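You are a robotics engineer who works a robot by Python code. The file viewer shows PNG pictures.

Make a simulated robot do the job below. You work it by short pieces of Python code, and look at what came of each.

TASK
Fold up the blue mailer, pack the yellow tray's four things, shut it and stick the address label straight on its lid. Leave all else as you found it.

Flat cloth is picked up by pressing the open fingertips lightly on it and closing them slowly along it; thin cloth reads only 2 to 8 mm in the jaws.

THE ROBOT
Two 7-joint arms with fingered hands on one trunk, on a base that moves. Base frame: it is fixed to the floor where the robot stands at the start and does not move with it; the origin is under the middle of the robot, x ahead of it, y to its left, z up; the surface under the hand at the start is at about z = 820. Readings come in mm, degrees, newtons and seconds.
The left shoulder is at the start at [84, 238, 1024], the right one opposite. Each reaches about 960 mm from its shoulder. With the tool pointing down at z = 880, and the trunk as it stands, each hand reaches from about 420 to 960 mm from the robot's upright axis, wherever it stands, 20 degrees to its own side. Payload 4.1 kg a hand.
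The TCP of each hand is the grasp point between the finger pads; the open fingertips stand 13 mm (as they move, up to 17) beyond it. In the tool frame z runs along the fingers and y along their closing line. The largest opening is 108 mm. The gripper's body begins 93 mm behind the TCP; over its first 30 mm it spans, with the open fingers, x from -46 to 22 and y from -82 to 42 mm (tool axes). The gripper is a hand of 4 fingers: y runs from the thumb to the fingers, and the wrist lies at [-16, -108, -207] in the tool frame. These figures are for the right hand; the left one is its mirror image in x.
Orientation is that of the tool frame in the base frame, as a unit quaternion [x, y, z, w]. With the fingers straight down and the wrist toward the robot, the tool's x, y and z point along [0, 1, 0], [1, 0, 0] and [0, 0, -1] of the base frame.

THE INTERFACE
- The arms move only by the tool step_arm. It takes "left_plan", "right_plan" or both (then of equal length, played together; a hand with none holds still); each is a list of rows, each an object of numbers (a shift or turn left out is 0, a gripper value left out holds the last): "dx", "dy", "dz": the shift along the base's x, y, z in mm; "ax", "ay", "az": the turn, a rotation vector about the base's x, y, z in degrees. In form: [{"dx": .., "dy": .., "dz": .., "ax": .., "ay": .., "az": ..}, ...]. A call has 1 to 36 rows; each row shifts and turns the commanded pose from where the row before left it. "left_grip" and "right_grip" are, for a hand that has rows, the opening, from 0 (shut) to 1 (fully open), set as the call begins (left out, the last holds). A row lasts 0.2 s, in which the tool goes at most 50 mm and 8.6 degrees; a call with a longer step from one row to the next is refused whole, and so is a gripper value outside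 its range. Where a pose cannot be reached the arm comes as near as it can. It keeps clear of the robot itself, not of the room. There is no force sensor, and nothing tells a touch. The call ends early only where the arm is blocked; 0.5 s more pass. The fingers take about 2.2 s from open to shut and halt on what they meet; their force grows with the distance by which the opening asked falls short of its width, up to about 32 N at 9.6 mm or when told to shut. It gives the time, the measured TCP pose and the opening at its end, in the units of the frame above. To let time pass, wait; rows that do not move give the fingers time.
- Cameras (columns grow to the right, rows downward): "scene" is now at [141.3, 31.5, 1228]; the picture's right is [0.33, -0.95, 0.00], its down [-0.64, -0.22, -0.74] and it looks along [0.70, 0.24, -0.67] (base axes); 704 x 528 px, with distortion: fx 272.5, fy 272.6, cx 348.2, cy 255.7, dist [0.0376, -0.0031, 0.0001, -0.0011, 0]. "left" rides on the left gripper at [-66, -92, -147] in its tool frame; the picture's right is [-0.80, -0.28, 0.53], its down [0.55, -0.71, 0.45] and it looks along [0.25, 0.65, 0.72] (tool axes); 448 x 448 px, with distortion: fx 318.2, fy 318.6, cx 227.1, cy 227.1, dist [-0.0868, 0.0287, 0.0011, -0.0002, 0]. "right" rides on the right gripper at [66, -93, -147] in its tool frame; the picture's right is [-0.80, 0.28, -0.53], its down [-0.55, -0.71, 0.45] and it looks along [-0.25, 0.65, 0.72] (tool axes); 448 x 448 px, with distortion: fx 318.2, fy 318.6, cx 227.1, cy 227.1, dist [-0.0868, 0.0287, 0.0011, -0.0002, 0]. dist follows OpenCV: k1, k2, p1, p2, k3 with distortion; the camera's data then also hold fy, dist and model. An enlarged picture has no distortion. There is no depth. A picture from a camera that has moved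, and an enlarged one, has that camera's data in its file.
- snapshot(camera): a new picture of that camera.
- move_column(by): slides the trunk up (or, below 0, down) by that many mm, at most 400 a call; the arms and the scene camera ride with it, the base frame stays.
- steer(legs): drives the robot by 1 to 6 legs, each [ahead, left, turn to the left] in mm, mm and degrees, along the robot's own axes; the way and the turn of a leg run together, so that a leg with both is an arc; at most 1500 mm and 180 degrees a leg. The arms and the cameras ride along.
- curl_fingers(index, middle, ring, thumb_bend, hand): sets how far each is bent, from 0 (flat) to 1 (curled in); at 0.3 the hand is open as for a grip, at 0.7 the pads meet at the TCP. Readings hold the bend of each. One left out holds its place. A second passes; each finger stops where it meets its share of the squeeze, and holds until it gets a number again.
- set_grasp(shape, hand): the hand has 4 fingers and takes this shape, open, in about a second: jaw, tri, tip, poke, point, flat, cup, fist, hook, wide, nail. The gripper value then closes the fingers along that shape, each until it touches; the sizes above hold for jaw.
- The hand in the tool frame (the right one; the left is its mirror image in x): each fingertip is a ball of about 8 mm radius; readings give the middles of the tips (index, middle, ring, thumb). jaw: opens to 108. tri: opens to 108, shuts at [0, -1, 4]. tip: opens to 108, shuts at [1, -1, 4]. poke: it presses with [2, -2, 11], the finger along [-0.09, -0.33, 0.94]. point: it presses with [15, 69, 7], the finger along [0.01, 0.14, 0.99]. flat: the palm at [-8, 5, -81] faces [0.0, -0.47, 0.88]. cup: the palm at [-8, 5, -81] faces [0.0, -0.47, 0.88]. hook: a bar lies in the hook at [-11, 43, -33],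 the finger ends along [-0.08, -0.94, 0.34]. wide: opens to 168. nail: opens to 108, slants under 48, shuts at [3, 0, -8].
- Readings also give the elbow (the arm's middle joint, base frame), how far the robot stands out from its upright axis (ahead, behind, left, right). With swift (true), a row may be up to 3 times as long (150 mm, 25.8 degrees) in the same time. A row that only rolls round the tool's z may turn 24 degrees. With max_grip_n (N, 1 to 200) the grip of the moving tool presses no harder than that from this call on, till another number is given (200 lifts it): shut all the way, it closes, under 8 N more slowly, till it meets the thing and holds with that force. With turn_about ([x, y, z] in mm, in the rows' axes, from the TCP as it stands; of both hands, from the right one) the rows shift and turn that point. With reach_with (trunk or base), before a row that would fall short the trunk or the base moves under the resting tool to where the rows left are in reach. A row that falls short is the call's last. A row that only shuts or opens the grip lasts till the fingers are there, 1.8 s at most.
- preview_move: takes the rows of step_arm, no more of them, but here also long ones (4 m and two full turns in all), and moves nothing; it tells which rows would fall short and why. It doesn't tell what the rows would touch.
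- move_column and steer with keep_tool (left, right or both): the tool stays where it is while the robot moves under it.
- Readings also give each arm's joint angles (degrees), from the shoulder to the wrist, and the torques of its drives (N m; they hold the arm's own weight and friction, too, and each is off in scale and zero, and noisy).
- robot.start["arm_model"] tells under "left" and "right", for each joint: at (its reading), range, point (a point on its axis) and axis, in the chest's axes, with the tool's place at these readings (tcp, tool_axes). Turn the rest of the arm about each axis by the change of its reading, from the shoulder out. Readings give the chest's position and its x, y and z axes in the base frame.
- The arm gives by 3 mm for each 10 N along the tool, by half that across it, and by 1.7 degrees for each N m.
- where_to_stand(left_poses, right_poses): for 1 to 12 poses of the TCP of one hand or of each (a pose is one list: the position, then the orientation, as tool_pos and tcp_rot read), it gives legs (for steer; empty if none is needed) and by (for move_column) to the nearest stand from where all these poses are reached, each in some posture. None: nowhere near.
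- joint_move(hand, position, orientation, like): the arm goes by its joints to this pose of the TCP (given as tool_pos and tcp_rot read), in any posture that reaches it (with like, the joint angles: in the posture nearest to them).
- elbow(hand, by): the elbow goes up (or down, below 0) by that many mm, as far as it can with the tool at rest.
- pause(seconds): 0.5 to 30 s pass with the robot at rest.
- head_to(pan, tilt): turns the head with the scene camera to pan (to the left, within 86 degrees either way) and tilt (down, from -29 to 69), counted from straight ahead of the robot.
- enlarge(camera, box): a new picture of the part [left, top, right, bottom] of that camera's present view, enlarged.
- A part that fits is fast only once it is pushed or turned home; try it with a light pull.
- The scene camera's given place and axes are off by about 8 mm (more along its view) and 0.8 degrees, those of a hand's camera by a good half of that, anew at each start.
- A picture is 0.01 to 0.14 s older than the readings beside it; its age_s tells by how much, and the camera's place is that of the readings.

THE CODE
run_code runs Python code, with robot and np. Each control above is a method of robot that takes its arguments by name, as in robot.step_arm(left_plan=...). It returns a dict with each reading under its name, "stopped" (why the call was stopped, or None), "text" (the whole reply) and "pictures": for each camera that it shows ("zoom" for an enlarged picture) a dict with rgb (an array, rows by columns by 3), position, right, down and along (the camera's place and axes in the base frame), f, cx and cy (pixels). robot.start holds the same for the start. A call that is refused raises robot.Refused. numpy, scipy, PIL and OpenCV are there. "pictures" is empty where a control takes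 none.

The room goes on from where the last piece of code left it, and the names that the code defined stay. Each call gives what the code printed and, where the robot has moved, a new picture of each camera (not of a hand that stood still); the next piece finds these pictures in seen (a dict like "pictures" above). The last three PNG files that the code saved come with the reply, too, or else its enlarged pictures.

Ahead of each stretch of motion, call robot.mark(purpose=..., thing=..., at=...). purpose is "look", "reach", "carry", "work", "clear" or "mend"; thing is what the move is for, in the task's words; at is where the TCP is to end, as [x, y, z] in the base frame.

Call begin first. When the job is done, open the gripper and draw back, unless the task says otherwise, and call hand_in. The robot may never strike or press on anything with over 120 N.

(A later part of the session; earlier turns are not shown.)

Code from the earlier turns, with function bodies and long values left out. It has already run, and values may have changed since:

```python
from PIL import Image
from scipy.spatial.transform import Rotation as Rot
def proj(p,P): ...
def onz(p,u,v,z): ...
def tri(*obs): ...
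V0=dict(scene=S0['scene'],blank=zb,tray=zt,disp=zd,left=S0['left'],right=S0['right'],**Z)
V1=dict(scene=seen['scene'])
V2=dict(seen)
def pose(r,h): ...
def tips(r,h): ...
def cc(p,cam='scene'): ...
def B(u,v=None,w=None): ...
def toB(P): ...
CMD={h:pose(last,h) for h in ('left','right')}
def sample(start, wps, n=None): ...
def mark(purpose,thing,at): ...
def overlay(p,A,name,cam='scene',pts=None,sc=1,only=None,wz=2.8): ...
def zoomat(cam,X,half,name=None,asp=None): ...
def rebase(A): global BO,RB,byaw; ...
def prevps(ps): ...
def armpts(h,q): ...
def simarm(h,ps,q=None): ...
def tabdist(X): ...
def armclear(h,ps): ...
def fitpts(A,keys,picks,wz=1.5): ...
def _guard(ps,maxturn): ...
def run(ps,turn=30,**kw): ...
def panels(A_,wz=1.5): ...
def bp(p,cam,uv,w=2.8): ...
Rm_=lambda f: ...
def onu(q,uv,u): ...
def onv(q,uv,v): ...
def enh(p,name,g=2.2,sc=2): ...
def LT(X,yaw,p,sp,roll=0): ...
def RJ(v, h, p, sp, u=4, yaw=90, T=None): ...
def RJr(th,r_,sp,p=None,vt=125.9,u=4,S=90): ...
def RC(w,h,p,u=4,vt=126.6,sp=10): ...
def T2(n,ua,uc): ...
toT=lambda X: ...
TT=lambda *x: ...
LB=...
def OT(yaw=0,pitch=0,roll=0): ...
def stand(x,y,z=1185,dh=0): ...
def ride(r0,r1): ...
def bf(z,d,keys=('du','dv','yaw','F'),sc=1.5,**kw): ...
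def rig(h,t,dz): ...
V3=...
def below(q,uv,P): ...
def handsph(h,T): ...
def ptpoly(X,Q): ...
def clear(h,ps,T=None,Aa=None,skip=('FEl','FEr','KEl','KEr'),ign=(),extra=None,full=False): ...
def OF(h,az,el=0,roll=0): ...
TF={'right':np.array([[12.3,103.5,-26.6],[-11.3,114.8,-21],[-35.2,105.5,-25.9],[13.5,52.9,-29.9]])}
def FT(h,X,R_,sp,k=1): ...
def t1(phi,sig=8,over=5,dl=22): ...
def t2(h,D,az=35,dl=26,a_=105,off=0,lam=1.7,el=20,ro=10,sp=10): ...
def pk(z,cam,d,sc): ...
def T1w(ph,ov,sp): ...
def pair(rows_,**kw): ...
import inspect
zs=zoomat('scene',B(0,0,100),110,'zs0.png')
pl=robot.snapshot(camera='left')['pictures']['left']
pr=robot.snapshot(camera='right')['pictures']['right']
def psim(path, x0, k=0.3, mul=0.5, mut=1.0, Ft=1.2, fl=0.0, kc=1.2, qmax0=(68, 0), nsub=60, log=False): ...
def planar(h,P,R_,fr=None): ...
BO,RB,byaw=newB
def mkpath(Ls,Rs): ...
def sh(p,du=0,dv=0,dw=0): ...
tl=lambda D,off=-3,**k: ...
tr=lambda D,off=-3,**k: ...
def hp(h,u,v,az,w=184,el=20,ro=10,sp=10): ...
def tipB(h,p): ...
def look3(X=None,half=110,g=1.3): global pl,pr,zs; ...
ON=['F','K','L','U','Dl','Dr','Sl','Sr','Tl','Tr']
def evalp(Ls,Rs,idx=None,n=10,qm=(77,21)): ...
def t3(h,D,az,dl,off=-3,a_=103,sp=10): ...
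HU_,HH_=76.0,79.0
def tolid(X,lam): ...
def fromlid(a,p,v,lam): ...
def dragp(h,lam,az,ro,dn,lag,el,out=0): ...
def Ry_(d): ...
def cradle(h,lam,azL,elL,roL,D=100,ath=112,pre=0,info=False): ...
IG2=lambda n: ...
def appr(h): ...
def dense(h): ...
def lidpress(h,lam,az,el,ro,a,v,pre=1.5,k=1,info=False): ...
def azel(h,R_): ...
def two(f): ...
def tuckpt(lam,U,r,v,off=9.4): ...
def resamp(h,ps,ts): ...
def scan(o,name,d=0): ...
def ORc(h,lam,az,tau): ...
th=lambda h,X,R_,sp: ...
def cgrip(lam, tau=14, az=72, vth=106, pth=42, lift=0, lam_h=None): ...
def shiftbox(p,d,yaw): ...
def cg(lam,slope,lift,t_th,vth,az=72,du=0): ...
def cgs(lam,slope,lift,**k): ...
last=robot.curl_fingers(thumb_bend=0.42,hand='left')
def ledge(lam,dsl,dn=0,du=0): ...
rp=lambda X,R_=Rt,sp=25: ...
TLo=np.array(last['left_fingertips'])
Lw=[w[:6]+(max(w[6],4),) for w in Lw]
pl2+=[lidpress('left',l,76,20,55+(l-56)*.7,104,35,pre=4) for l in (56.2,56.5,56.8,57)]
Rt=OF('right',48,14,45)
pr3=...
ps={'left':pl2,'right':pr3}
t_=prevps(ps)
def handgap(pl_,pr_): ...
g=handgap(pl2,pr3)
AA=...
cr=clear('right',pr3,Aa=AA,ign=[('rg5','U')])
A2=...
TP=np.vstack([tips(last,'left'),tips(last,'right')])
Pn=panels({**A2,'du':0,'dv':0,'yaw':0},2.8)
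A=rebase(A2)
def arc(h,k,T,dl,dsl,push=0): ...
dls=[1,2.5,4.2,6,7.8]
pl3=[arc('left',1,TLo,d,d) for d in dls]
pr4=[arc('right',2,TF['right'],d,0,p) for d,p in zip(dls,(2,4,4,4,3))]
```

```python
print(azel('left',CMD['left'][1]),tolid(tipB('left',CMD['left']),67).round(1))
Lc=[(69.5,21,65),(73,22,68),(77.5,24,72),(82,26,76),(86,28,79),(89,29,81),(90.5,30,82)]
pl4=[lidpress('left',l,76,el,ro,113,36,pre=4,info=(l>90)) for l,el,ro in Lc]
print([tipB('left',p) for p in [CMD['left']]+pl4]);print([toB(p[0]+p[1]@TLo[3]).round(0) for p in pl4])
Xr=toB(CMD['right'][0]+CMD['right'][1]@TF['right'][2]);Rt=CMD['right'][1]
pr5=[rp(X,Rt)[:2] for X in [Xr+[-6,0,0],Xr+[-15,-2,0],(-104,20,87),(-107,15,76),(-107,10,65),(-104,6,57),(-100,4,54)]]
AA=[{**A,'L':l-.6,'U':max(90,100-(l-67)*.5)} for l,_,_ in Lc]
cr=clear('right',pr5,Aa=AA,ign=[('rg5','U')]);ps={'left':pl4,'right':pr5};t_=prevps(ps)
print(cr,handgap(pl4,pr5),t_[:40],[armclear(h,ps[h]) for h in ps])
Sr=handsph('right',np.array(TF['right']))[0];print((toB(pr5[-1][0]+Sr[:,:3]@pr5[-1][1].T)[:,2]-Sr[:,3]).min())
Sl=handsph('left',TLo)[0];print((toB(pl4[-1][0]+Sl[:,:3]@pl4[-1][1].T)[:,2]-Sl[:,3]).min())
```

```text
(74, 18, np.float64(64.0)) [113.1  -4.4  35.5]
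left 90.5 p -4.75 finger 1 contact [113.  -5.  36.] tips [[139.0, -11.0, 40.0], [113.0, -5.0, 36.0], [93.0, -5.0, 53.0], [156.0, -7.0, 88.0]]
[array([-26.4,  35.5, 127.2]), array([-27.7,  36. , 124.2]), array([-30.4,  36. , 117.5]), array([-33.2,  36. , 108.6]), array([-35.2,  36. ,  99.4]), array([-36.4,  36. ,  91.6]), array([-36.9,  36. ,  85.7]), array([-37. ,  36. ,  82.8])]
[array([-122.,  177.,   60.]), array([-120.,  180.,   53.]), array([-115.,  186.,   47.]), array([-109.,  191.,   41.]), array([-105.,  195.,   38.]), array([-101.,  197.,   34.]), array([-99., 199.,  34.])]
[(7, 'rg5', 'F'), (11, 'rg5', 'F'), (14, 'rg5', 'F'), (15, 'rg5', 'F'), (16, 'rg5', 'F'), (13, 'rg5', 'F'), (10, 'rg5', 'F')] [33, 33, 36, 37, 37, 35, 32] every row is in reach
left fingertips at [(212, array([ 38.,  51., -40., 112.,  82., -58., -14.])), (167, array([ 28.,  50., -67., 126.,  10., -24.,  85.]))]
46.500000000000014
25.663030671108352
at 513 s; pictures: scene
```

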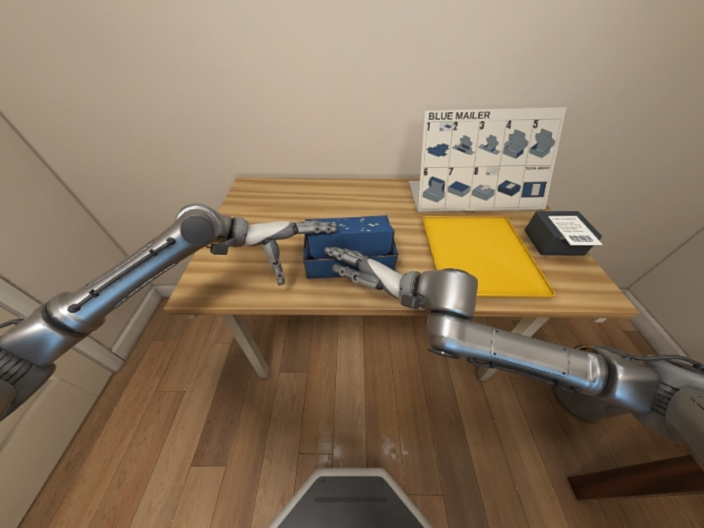

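```python
mark('work','lid of the blue mailer',pl4[-1][0])
run(ps);look3(B(0,0,80),half=90)
```

```text
t 515.4 stopped None
  left B [-85.6 134.   45.3] err [ 0.6 -1.5  0.3] [-0.7 -0.2  0.3] fingers 159.3 q [37, 50, -38, 113, 81, -58, -14]
     tips [[-61.3, 37.8, 92.3], [-34.6, 34.4, 87.2], [-15.8, 51.2, 87.0], [-100.1, 197.4, 33.2]]
  right B [-211.3    9.9   33.7] err [ 1.   0.6 -0.3] [-0.1  0.  -0.3] flat 0.0 q [24, 48, -61, 127, 17, -28, 76]
     tips [[-119.5, 32.3, 86.0], [-101.1, 25.4, 69.6], [-98.7, 4.6, 53.7], [-166.0, 13.2, 77.7]]
  elbows [-345.  514.  186.] [-480. -467.  123.]
at 515 s; pictures: scene, right, left, a.png, b.png, c.png
```

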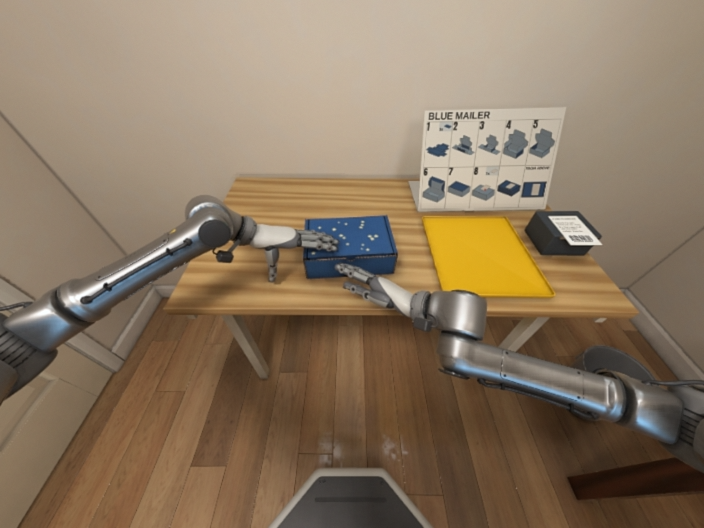

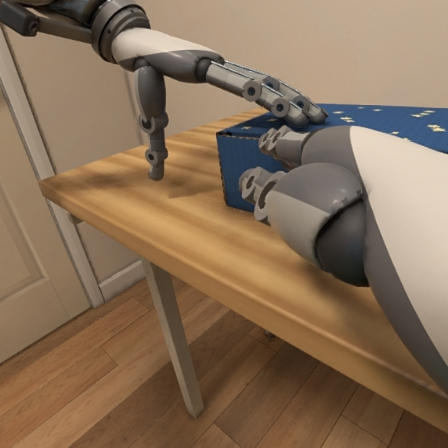

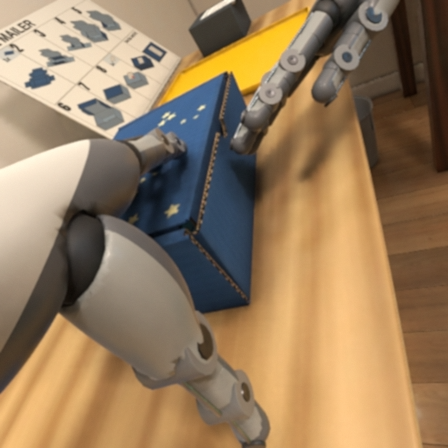

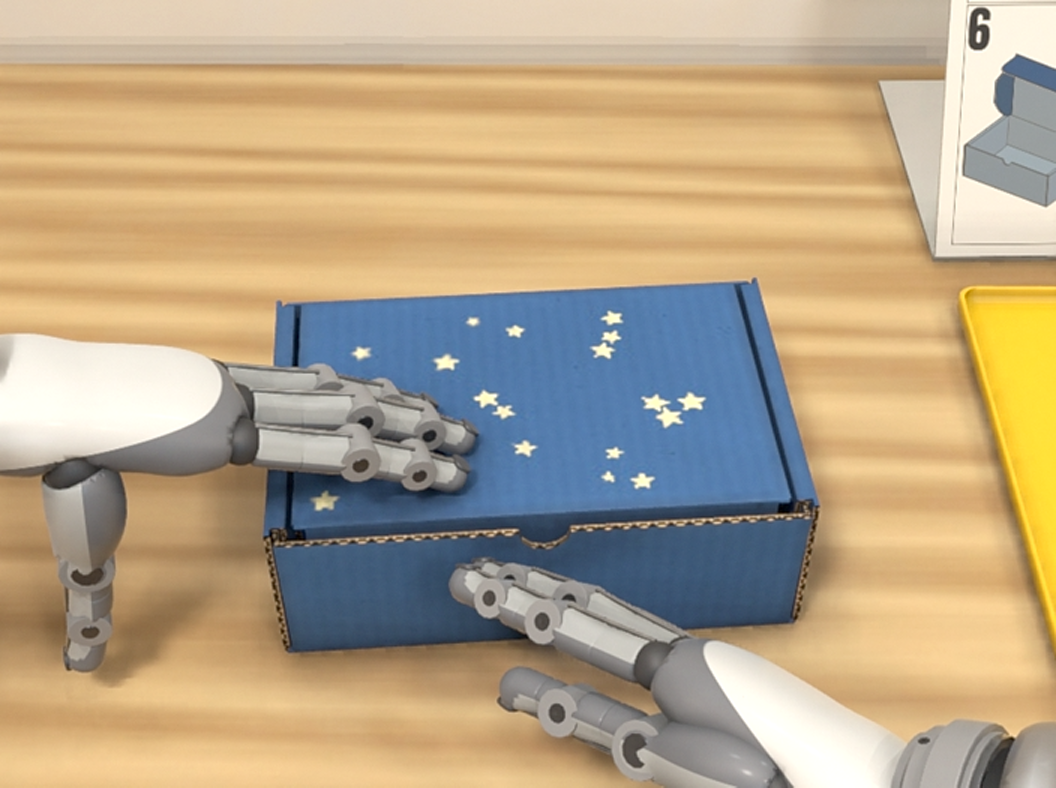

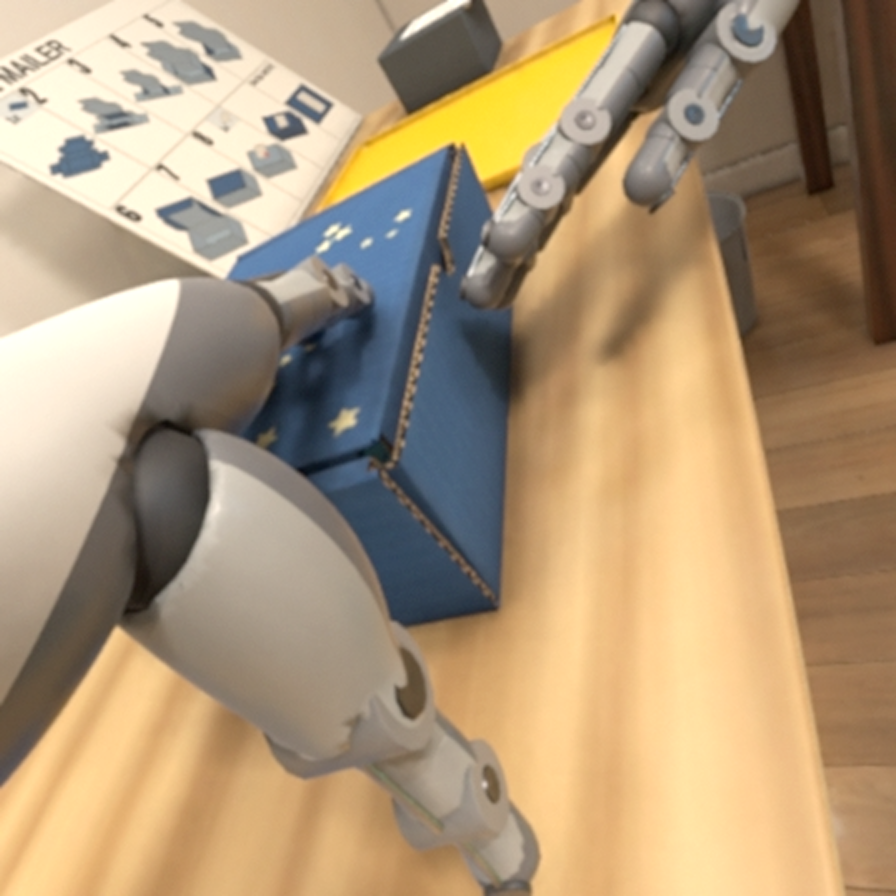

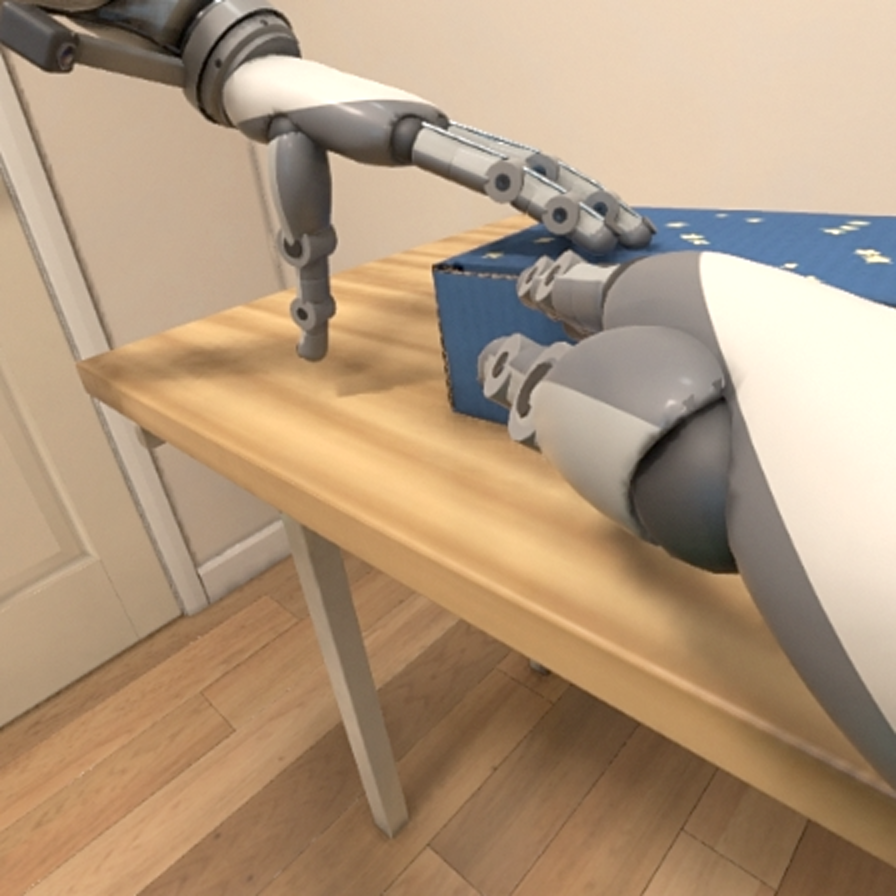

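```python
A2=fitpts({**A,'L':89,'U':90},['du','dv','yaw','F','L'],pk(zs,'scene',{('F',2):(272,545),('F',1):(812,513),('Sl',0):(288,651),('Sr',0):(798,622),('L',1):(790,501),('L',2):(293,529),('Sr',2):(755,280),('Sl',2):(279,303)},1.5)+pk(pr,'right',{('Sl',0):(453,410),('F',2):(437,268)},2)+pk(pl,'left',{('Sl',0):(497,607),('F',2):(388,468),('F',1):(462,146),('L',2):(378,440)},2))
A=rebase(A2);print(toT(BO),byaw)
Xr=toB(CMD['right'][0]+CMD['right'][1]@TF['right'][2]);print(Xr)
pr6=[rp((u,Xr[1]+dv,56),Rt)[:2] for u,dv in ((-93,2),(-88,3),(-84.5,3),(-82.5,3))]
pl5=[sh(CMD['left'],0,0,-d) for d in (2,3,3,3)]
mark('mend','front wall of the blue mailer',pr6[-1][0])
run({'left':pl5,'right':pr6});look3(B(0,0,80),half=90)
```

```text
{'du': -0.9, 'dv': -0.3, 'yaw': 0.6, 'F': 86.5, 'L': 88.8} [ 2.  -0.1 -0.3  0.9  0.4  1.7 -0.7  1.3  0.6 -0.4  0.6 -0.7  0.1 -0.1  0.8 -0.2  0.3 -0.   0.6  0.6  1.6  1.7  1.6  0.1 -1.2  1.2 -1.5  2.7]
[ 178.37 -440.86    0.  ] 16.29710804450791
[-99.04   5.31  54.  ]
t 516.6 stopped None
  left B [-82.7 135.5  42.9] err [ 1.2 -1.2  0.9] [-0.6 -0.1  0.4] fingers 158.2 q [37, 50, -38, 113, 81, -58, -14]
     tips [[-59.1, 39.0, 89.7], [-31.0, 35.9, 84.6], [-13.5, 52.1, 84.3], [-96.1, 197.5, 31.7]]
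  right B [-195.1   15.1   36.2] err [-0.4  0.3  0.2] [-0.  -0.1 -0.3] flat 0.0 q [26, 47, -61, 126, 19, -27, 76]
     tips [[-103.1, 36.4, 88.6], [-84.5, 29.8, 71.8], [-83.8, 7.6, 56.7], [-149.8, 17.9, 80.3]]
  elbows [-340.  519.  187.] [-473. -459.  125.]
at 517 s; pictures: scene, right, a.png, b.png, c.png
```

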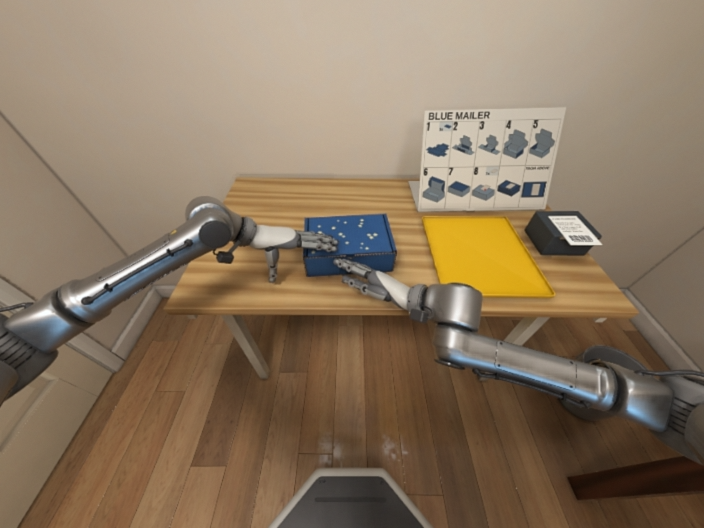

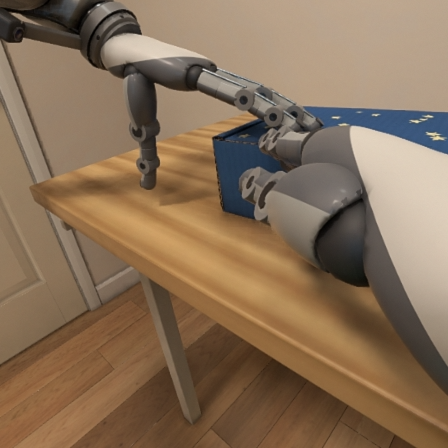

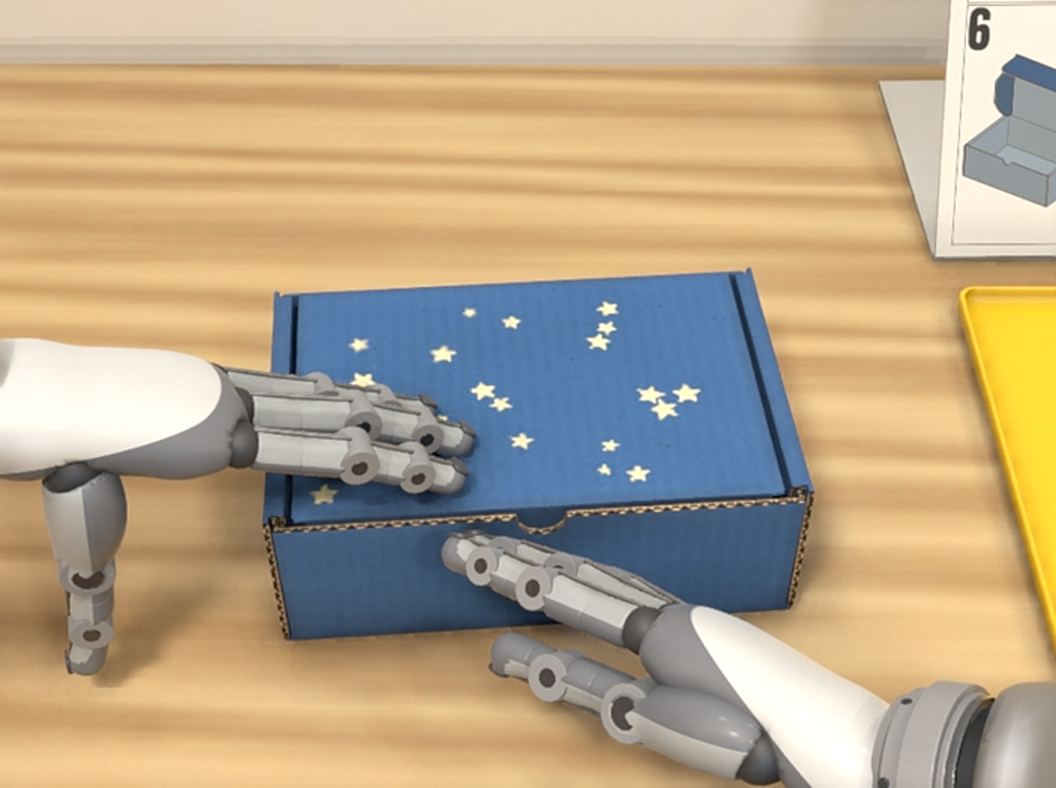

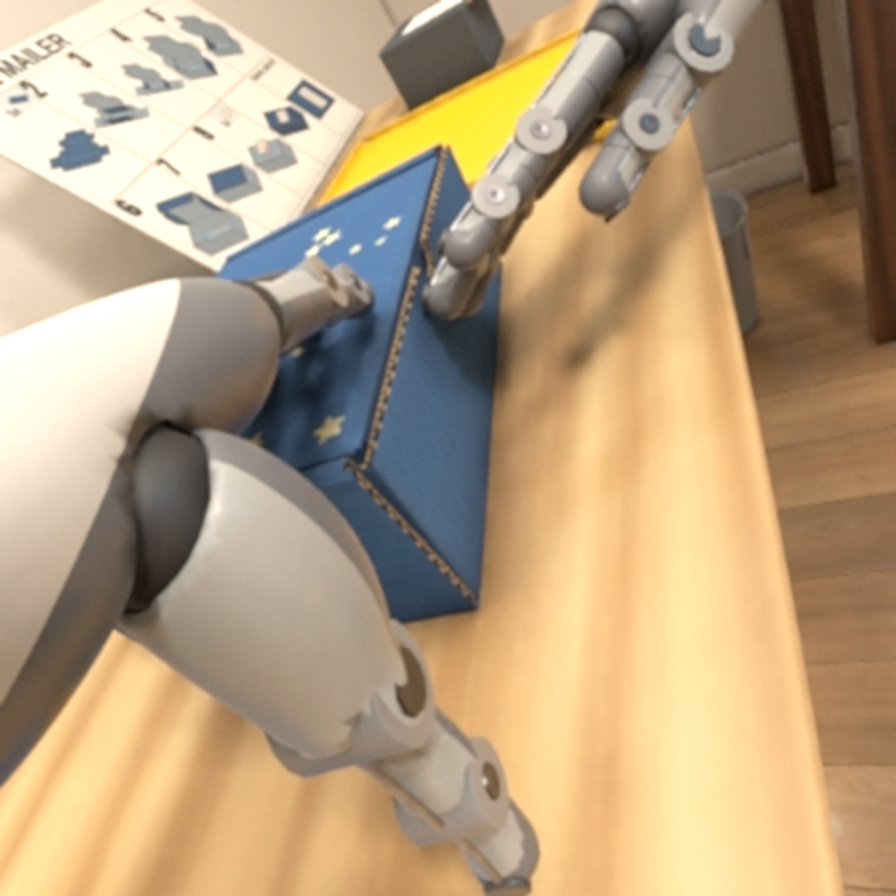

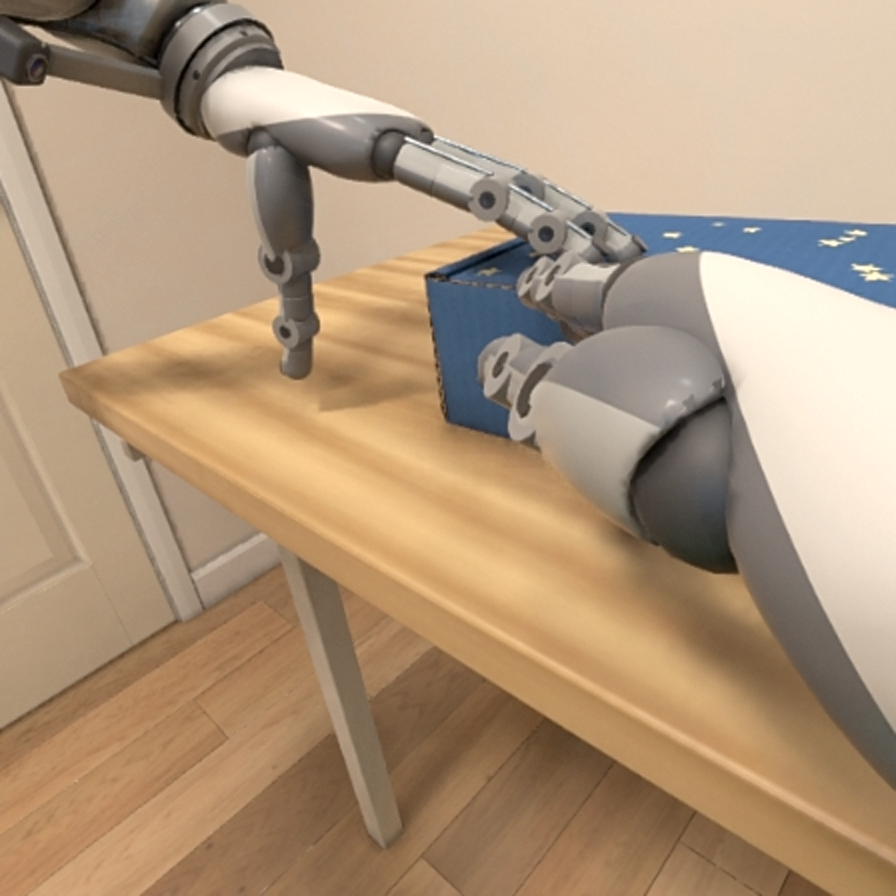

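```python
print(LB,toT(LB));print({k:list(v.keys()) for k,v in (('V0',V0),('V1',V1),('V2',V2),('V3',V3))})
zd=zoomat('scene',LB.mean(0)-[0,0,20],58,'a.png')
zc=zoomat('scene',TT(430,-930,70),58,'b.png')
Image.fromarray(np.hstack([V0['disp']['rgb'][:520,:700],V3['disp']['rgb'][:520,:700]])).save('c.png')
```

```text
[[ 661.95 -143.3   896.77]
 [ 675.61 -218.1   896.75]
 [ 564.92 -240.19  895.45]
 [ 552.28 -167.42  892.95]] [[  264.8  -1002.32    76.77]
 [  263.28 -1078.34    76.75]
 [  150.41 -1077.92    75.45]
 [  152.53 -1004.09    72.95]]
{'V0': ['scene', 'blank', 'tray', 'disp', 'left', 'right', 'a', 'b', 'c', 'd', 'mid', 'items', 'lh', 'rh', 'L1', 'L2', 'R1', 'R2', 'Lth'], 'V1': ['scene', 'blank', 'lh', 'items', 'tips'], 'V2': ['scene', 'right', 'left', 'a', 'b', 'c', 'blank', 'items', 'R1', 'R2', 'L1', 'lh', 'rh'], 'V3': ['items', 'pack', 'disp']}
at 517 s; pictures: a.png, b.png, c.png
```

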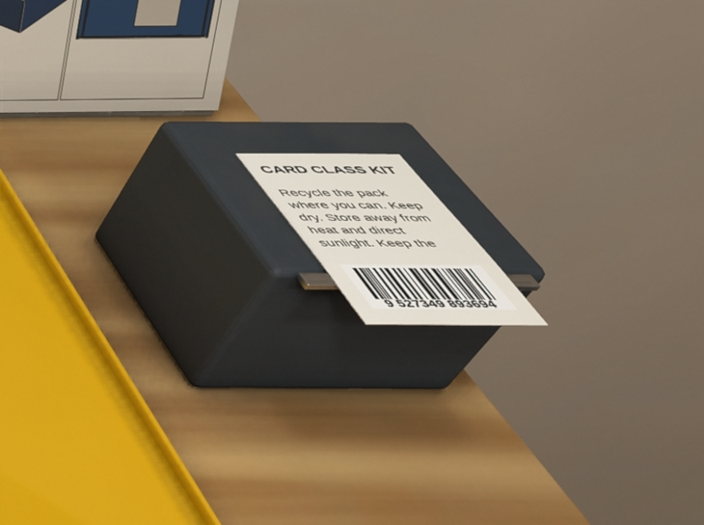

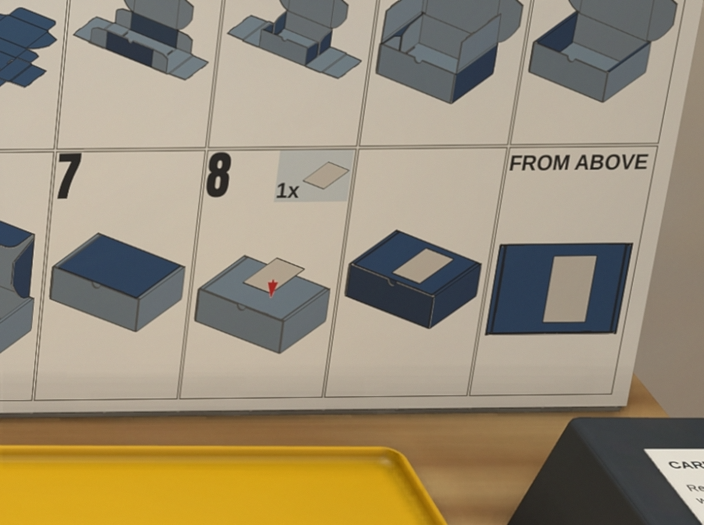

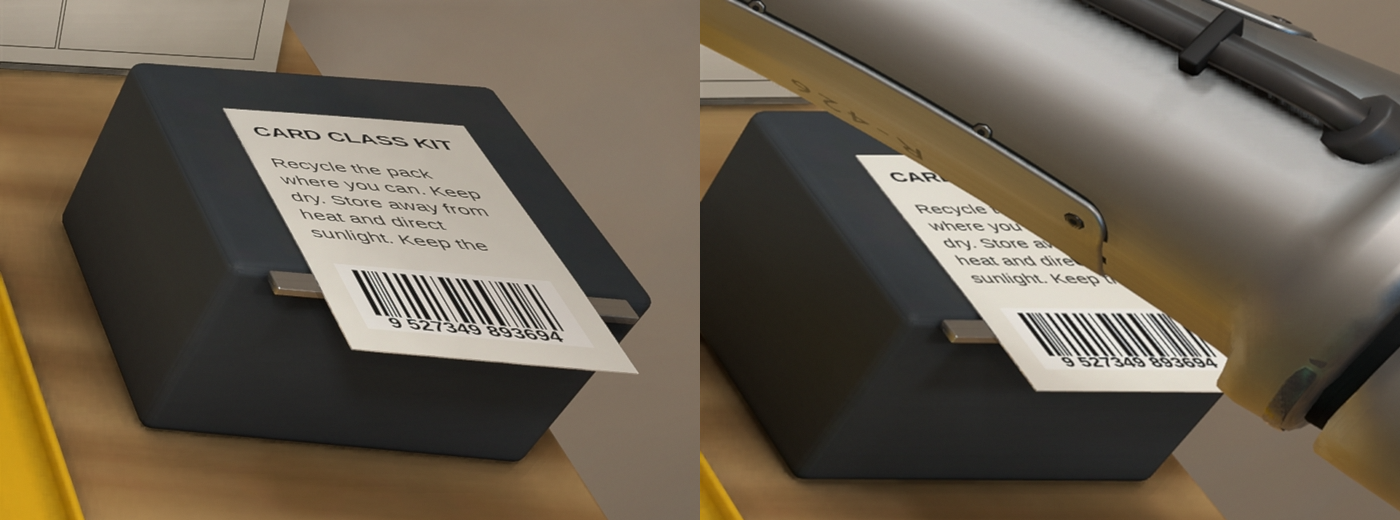

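```python
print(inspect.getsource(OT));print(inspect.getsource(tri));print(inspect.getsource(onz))
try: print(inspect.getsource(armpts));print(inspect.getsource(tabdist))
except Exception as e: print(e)
pts={'fl':((236,154),(223,109)),'fr':((400,153),(463,126)),'nr':((548,325),(638,374)),'nl':((365,324),(352,350)),'barl':((305,287),(276,292)),'barl_b':((300,274),(269,272)),'barr':((541,286),(638,318))}
for k,(a,b) in pts.items():
    try:
        X=tri([(cc(zd,'scene'),a),(cc(V0['disp'],'scene'),b)])
    except Exception as e: X=e
    print(k,X if isinstance(X,Exception) else toT(X[0] if isinstance(X,tuple) else X).round(1),toT(onz(cc(zd,'scene'),a,820+76)).round(1))
sc_=robot.snapshot(camera='scene')['pictures']['scene']
print('side table foot',toT(onz(cc(sc_,'scene'),(572,495),0)).round(0),'bin',toT(onz(cc(sc_,'scene'),(600,380),300)).round(0))
```

```text
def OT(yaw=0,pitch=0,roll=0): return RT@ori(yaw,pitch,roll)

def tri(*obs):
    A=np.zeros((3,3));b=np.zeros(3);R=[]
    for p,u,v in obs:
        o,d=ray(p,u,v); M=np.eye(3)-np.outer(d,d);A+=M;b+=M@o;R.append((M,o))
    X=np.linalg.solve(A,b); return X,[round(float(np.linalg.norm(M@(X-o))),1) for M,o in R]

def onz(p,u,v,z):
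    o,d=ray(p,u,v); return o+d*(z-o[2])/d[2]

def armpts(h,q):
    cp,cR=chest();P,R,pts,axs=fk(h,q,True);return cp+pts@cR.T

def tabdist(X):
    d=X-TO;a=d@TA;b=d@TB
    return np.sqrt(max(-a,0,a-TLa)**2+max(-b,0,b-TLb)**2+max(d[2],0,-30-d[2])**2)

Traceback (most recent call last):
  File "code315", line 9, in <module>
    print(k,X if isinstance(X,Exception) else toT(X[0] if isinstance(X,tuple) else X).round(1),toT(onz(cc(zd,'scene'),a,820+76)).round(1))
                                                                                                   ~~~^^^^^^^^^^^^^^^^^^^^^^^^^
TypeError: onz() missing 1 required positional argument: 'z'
at 517 s; pictures: none, as the robot has not moved
```

```python
for k,(a,b) in pts.items():
    X,e=tri((cc(zd,'scene'),*a),(cc(V0['disp'],'scene'),*b))
    print(k,toT(X).round(1),e,toT(onz(cc(zd,'scene'),*a,820+76)).round(1))
sc_=robot.snapshot(camera='scene')['pictures']['scene']
print('side table foot',toT(onz(cc(sc_,'scene'),572,495,0)).round(0),'bin',toT(onz(cc(sc_,'scene'),600,380,300)).round(0))
for nm,uv in (('front left foot',(193,387)),('back left foot',(96,238)),('front right foot',(446,388))): print(nm,toT(onz(cc(zd,'scene'),*uv,820)).round(1))
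q0=np.array(last['right_joint angles'],float)
for pitch in (60,66,72,78):
    tgt=(TT(163,-1040,76),OT(0,pitch),30)
    ps=sample(CMD['right'],[(TT(20,-560,130),OT(25,50,-25),45),(TT(40,-900,120),OT(0,pitch),45),(TT(110,-1040,80),OT(0,pitch),30),tgt])
    o=simarm('right',ps);q,P=o[-1];print(pitch,q.round(0),armclear('right',ps)[0],toT(P[3:]).round(0).tolist(),[round(tabdist(x)) for x in P[3:]],prevps({'right':ps})[:30])
```

```text
fl [  263.3 -1001.7    76.5] [0.2, 0.2] [  264.2 -1002.5    76. ]
fr [  263.7 -1077.8    76.8] [0.6, 0.6] [  265.6 -1079.6    76. ]
nr [  148.7 -1076.5    76.4] [0.3, 0.3] [  149.6 -1077.4    76. ]
nl [  151.3 -1002.9    73.9] [0.3, 0.3] [  149.6 -1000.8    76. ]
barl [ 175.8 -991.    72.5] [0.3, 0.3] [ 172.4 -987.4   76. ]
barl_b [ 179.5 -988.4   76.8] [0.2, 0.2] [ 180.7 -989.6   76. ]
barr [  172.4 -1087.7    76.9] [0.3, 0.3] [  173.8 -1089.3    76. ]
side table foot [ -265. -1279.  -820.] bin [   40. -1384.  -520.]
front left foot [ 185.5 -983.5    0. ]
back left foot [ 291.6 -983.6    0. ]
front right foot [  185.8 -1101.6     0. ]
60 [ 28.  82. -69.  72. -90. -49. 171.] 113 [[-317.0, -1058.0, 310.0], [-239.0, -1099.0, 244.0], [-71.0, -1054.0, 88.0], [-16.0, -1054.0, 94.0]] [444, 341, 113, 96] every row is in reach
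right fi
66 [ 28.  79. -71.  69. -90. -57. 171.] 95 [[-310.0, -1053.0, 294.0], [-235.0, -1095.0, 225.0], [-71.0, -1054.0, 63.0], [-17.0, -1054.0, 76.0]] [427, 325, 95, 78] every row is in reach
right fi
72 [ 29.  76. -72.  65. -90. -64. 171.] 79 [[-301.0, -1046.0, 276.0], [-229.0, -1090.0, 206.0], [-68.0, -1054.0, 39.0], [-16.0, -1054.0, 57.0]] [408, 307, 79, 59] every row is in reach
right fi
78 [ 29.  72. -73.  60. -90. -71. 171.] 65 [[-292.0, -1037.0, 256.0], [-222.0, -1084.0, 185.0], [-63.0, -1054.0, 16.0], [-13.0, -1054.0, 39.0]] [388, 289, 65, 41] every row is in reach
right fi
at 517 s; pictures: scene
```

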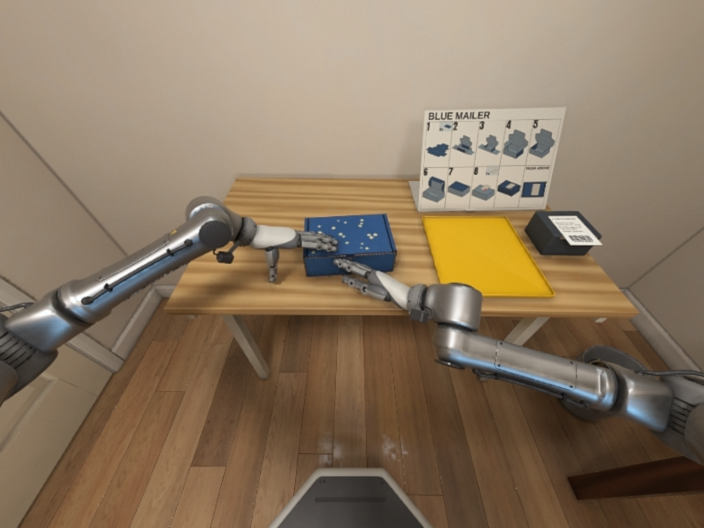

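```python
print([j['range'] for j in robot.start['arm_model']['right']['joints']] if 'joints' in robot.start['arm_model']['right'] else robot.start['arm_model']['right'].keys())
def slerp(R0_,R1_,f): return Rot.from_rotvec(Rot.from_matrix(R1_@R0_.T).as_rotvec()*f).as_matrix()@R0_
Rg=OT(0,67);Rc=CMD['right'][1];print(np.degrees(np.linalg.norm(Rot.from_matrix(Rg@Rc.T).as_rotvec())),toT(CMD['right'][0]).round(0))
WR=[sh(CMD['right'],-14,-6,6)+(12,),(TT(-45,-520,85),slerp(Rc,Rg,.08),35),(TT(-25,-680,120),slerp(Rc,Rg,.42),46),(TT(25,-900,120),slerp(Rc,Rg,.85),46),(TT(65,-1010,108),Rg,40),(TT(88,-1037,100),Rg,20)]
pr7=sample(CMD['right'],WR);n=len(pr7);print(n)
Lh=FT('left',(20,62,118),OF('left',76,30,92),8)
pl6=sample(CMD['left'],[sh(CMD['left'],0,0,10)+(4,),sh(CMD['left'],4,4,24)+(7,),Lh]);print(len(pl6));pl6+=[pl6[-1]]*(n-len(pl6))
ps={'left':pl6,'right':pr7};t_=prevps(ps);print(t_[:40],[armclear(h,ps[h]) for h in ps])
o=simarm('right',pr7);print(np.array([q for q,_ in o]).round(0)[::2]);print([round(min(tabdist(x) for x in P[3:])) for q,P in o])
print([round((toT(p[0]+Sr[:,:3]@p[1].T)[:,2]-Sr[:,3]).min()) for p in pr7]);print(clear('right',pr7[:6],Aa={**A,'du':7,'F':88,'L':90}))
```

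```text
dict_keys(['at', 'range', 'point', 'axis', 'slides', 'tcp', 'tool_axes'])
81.45983120526878 [ -17. -442.   36.]
18
14
every row is in reach
left fingertips at [(219, array([ 45.,  52., -40., 102.,  89., -58., -29.])), (166, array([ -3.,  27.,  25.,  85., -40.,  27.,  70.]))]
[[ 26.  48. -62. 127.  18. -27.  77.]
 [ 25.  57. -62. 133.   9. -26.  86.]
 [ 20.  69. -60. 135. -13. -22. 104.]
 [  3.  75. -42. 134. -32. -20. 115.]
 [-16.  67. -19. 129. -41. -14. 112.]
 [-23.  51.  -2. 121. -45.  -4. 102.]
 [-20.  35.  11. 111. -47.   9.  90.]
 [-12.  27.  20. 100. -45.  19.  79.]
 [ -6.  26.  25.  89. -42.  25.  71.]]
[138, 153, 175, 196, 211, 224, 235, 242, 238, 233, 225, 215, 204, 188, 172, 155, 143, 132]
[53, 66, 86, 107, 126, 145, 157, 155, 144, 132, 118, 102, 86, 72, 57, 43, 38, 33]
[(13, 'rg5', 'F'), (21, 'rg5', 'F'), (34, 'rg5', 'F'), (52, 'rg5', 'F'), (67, 'rg5', 'Sr'), (99, 'md5', 'Sr')]
at 517 s; pictures: scene
```

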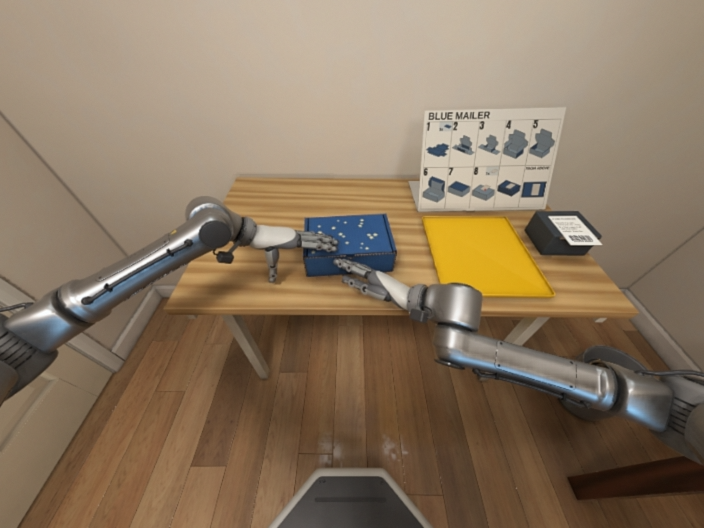

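```python
mark('reach','address label',TT(161,-1039,76))
run(ps,turn=90)
last=robot.set_grasp(shape='tri',hand='right');print(last['right_fingertips'],last['right_gripper_width'])
zs=zoomat('scene',B(0,0,80),90,'zs0.png');enh(zs,'a.png',1.3,1.5)
pl=robot.snapshot(camera='left')['pictures']['left'];pr=robot.snapshot(camera='right')['pictures']['right']
enh(pl,'b.png',1.2,2);enh(pr,'c.png',1.2,2)
```

```text
t 521.5 stopped None
  left B [-14.1 166.2  76.7] err [ 0.4 -0.4 -1.2] [-0.3  0.3  0.4] fingers 157.3 q [43, 50, -36, 103, 87, -61, -28]
     tips [[-4.5, 66.5, 121.7], [22.1, 60.6, 118.7], [41.7, 79.0, 118.0], [-20.8, 229.1, 65.0]]
  right B [-138.2 -583.    99. ] err [ 1.7  3.5 -1. ] [ 0.2  0.  -0.1] flat 0.0 q [-7, 32, 17, 90, -20, 20, 55]
     tips [[-120.4, -572.6, 205.0], [-114.1, -597.0, 212.6], [-123.9, -620.0, 206.3], [-144.5, -568.8, 160.3]]
  elbows [-311.  509.  216.] [-663. -408.   47.]
[[9.8, 61.8, 3.2], [-9.4, 62.8, 3.7], [-27.8, -8.0, -52.5], [-6.9, -56.4, 3.6]] 104.2
at 522 s; pictures: scene, right, left, a.png, b.png, c.png
```

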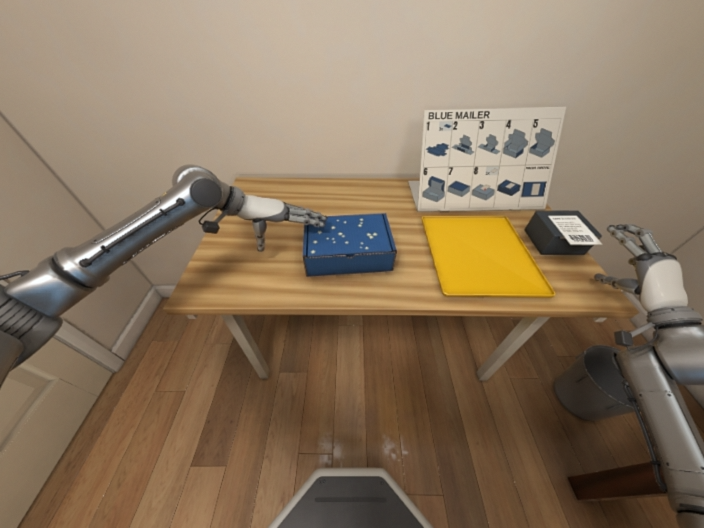

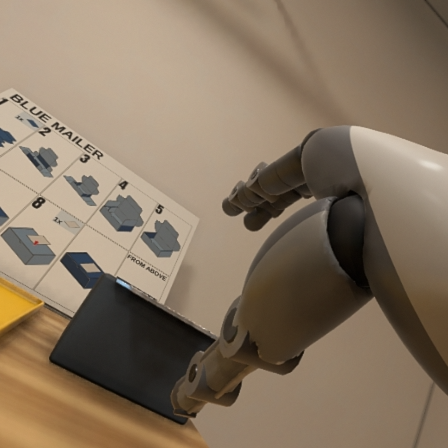

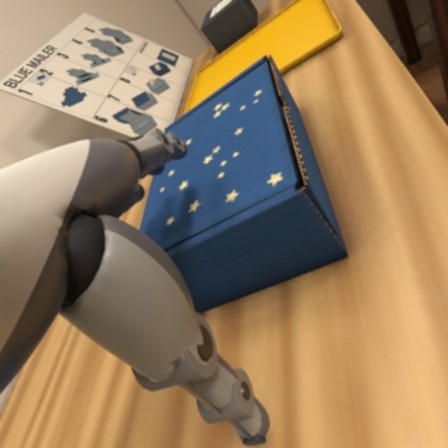

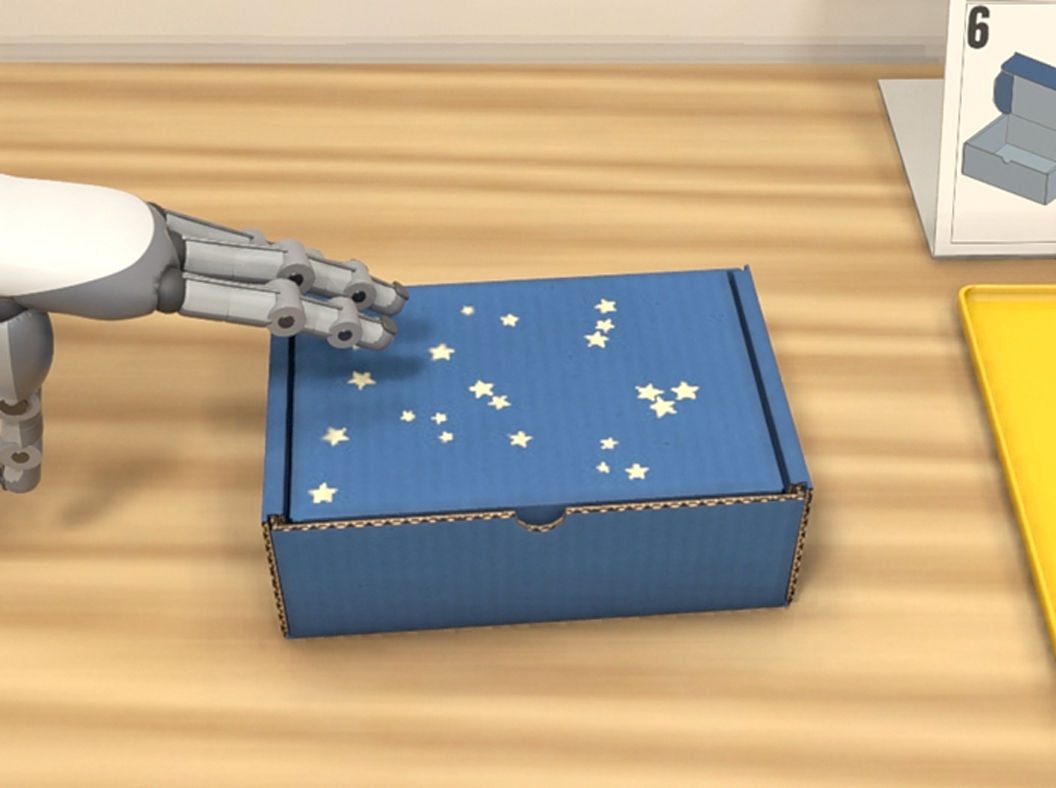

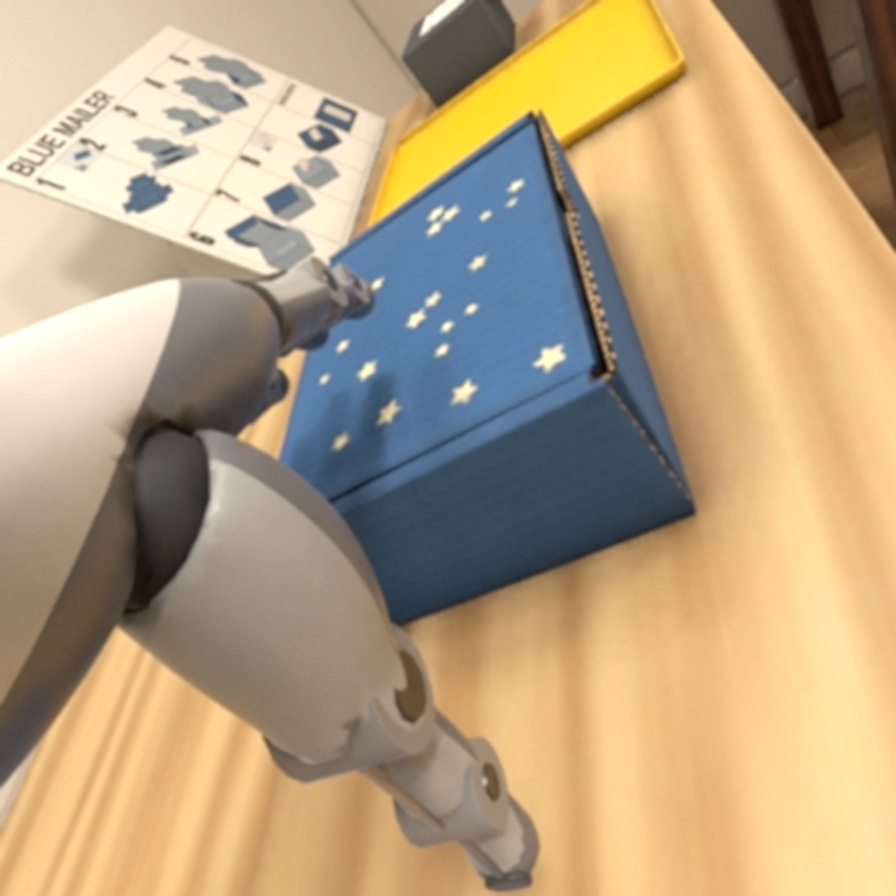

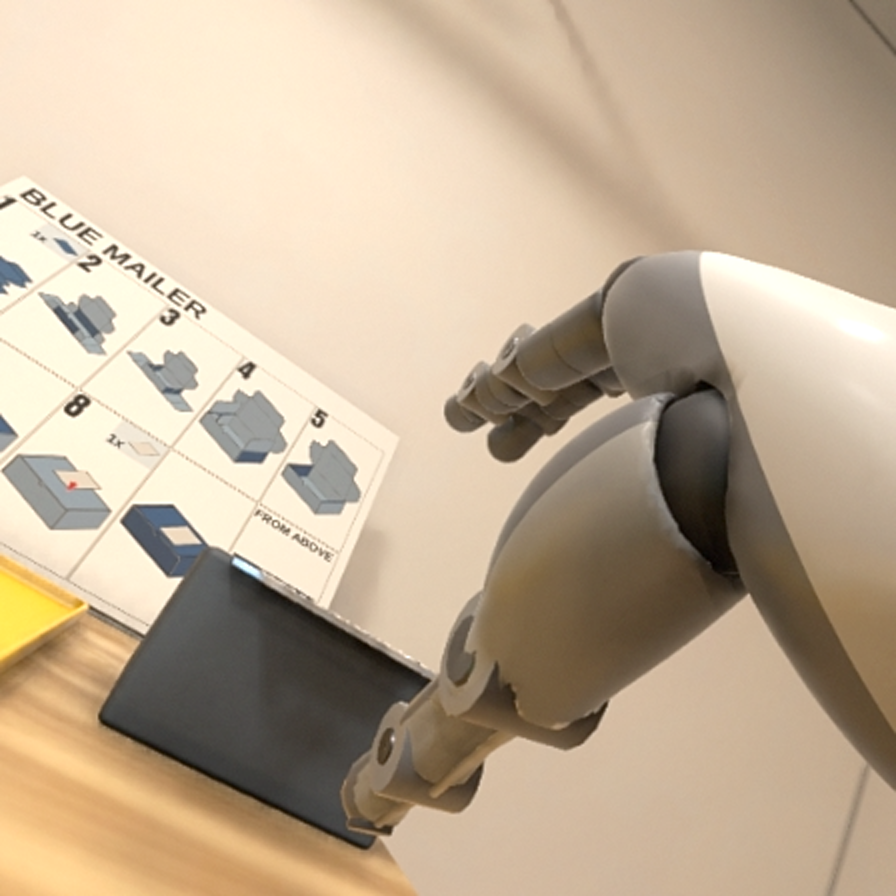

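```python
z1=zoomat('right',TT(160,-1030,76),70,'z1.png');enh(z1,'a.png',1.5,2)
q_=cc(z1,'right');print(toT(q_['position']).round(1))
for nm,X in (('nl',(150,-1002,76)),('nr',(150,-1077,76)),('barl',(174,-989,76)),('fl',(264,-1002,76))): print(nm,((proj(q_,TT(*X))+.5)*2-.5).round(0))
print(toT(tips(last,'right')).round(1),toT(pose(last,'right')[0]).round(1))
zd2=zoomat('scene',TT(160,-1040,70),58,'b.png')
```

```text
[ -80.7 -974.9   72.2]
nl [266. 328.]
nr [808. 641.]
barl [150. 265.]
fl [189. 297.]
[[  116.3 -1025.8   154.4]
 [  117.1 -1045.    155. ]
 [   37.7 -1063.2   111.8]
 [   70.4 -1042.     45.4]] [   89.1 -1035.4    98.7]
at 522 s; pictures: z1.png, a.png, b.png
```

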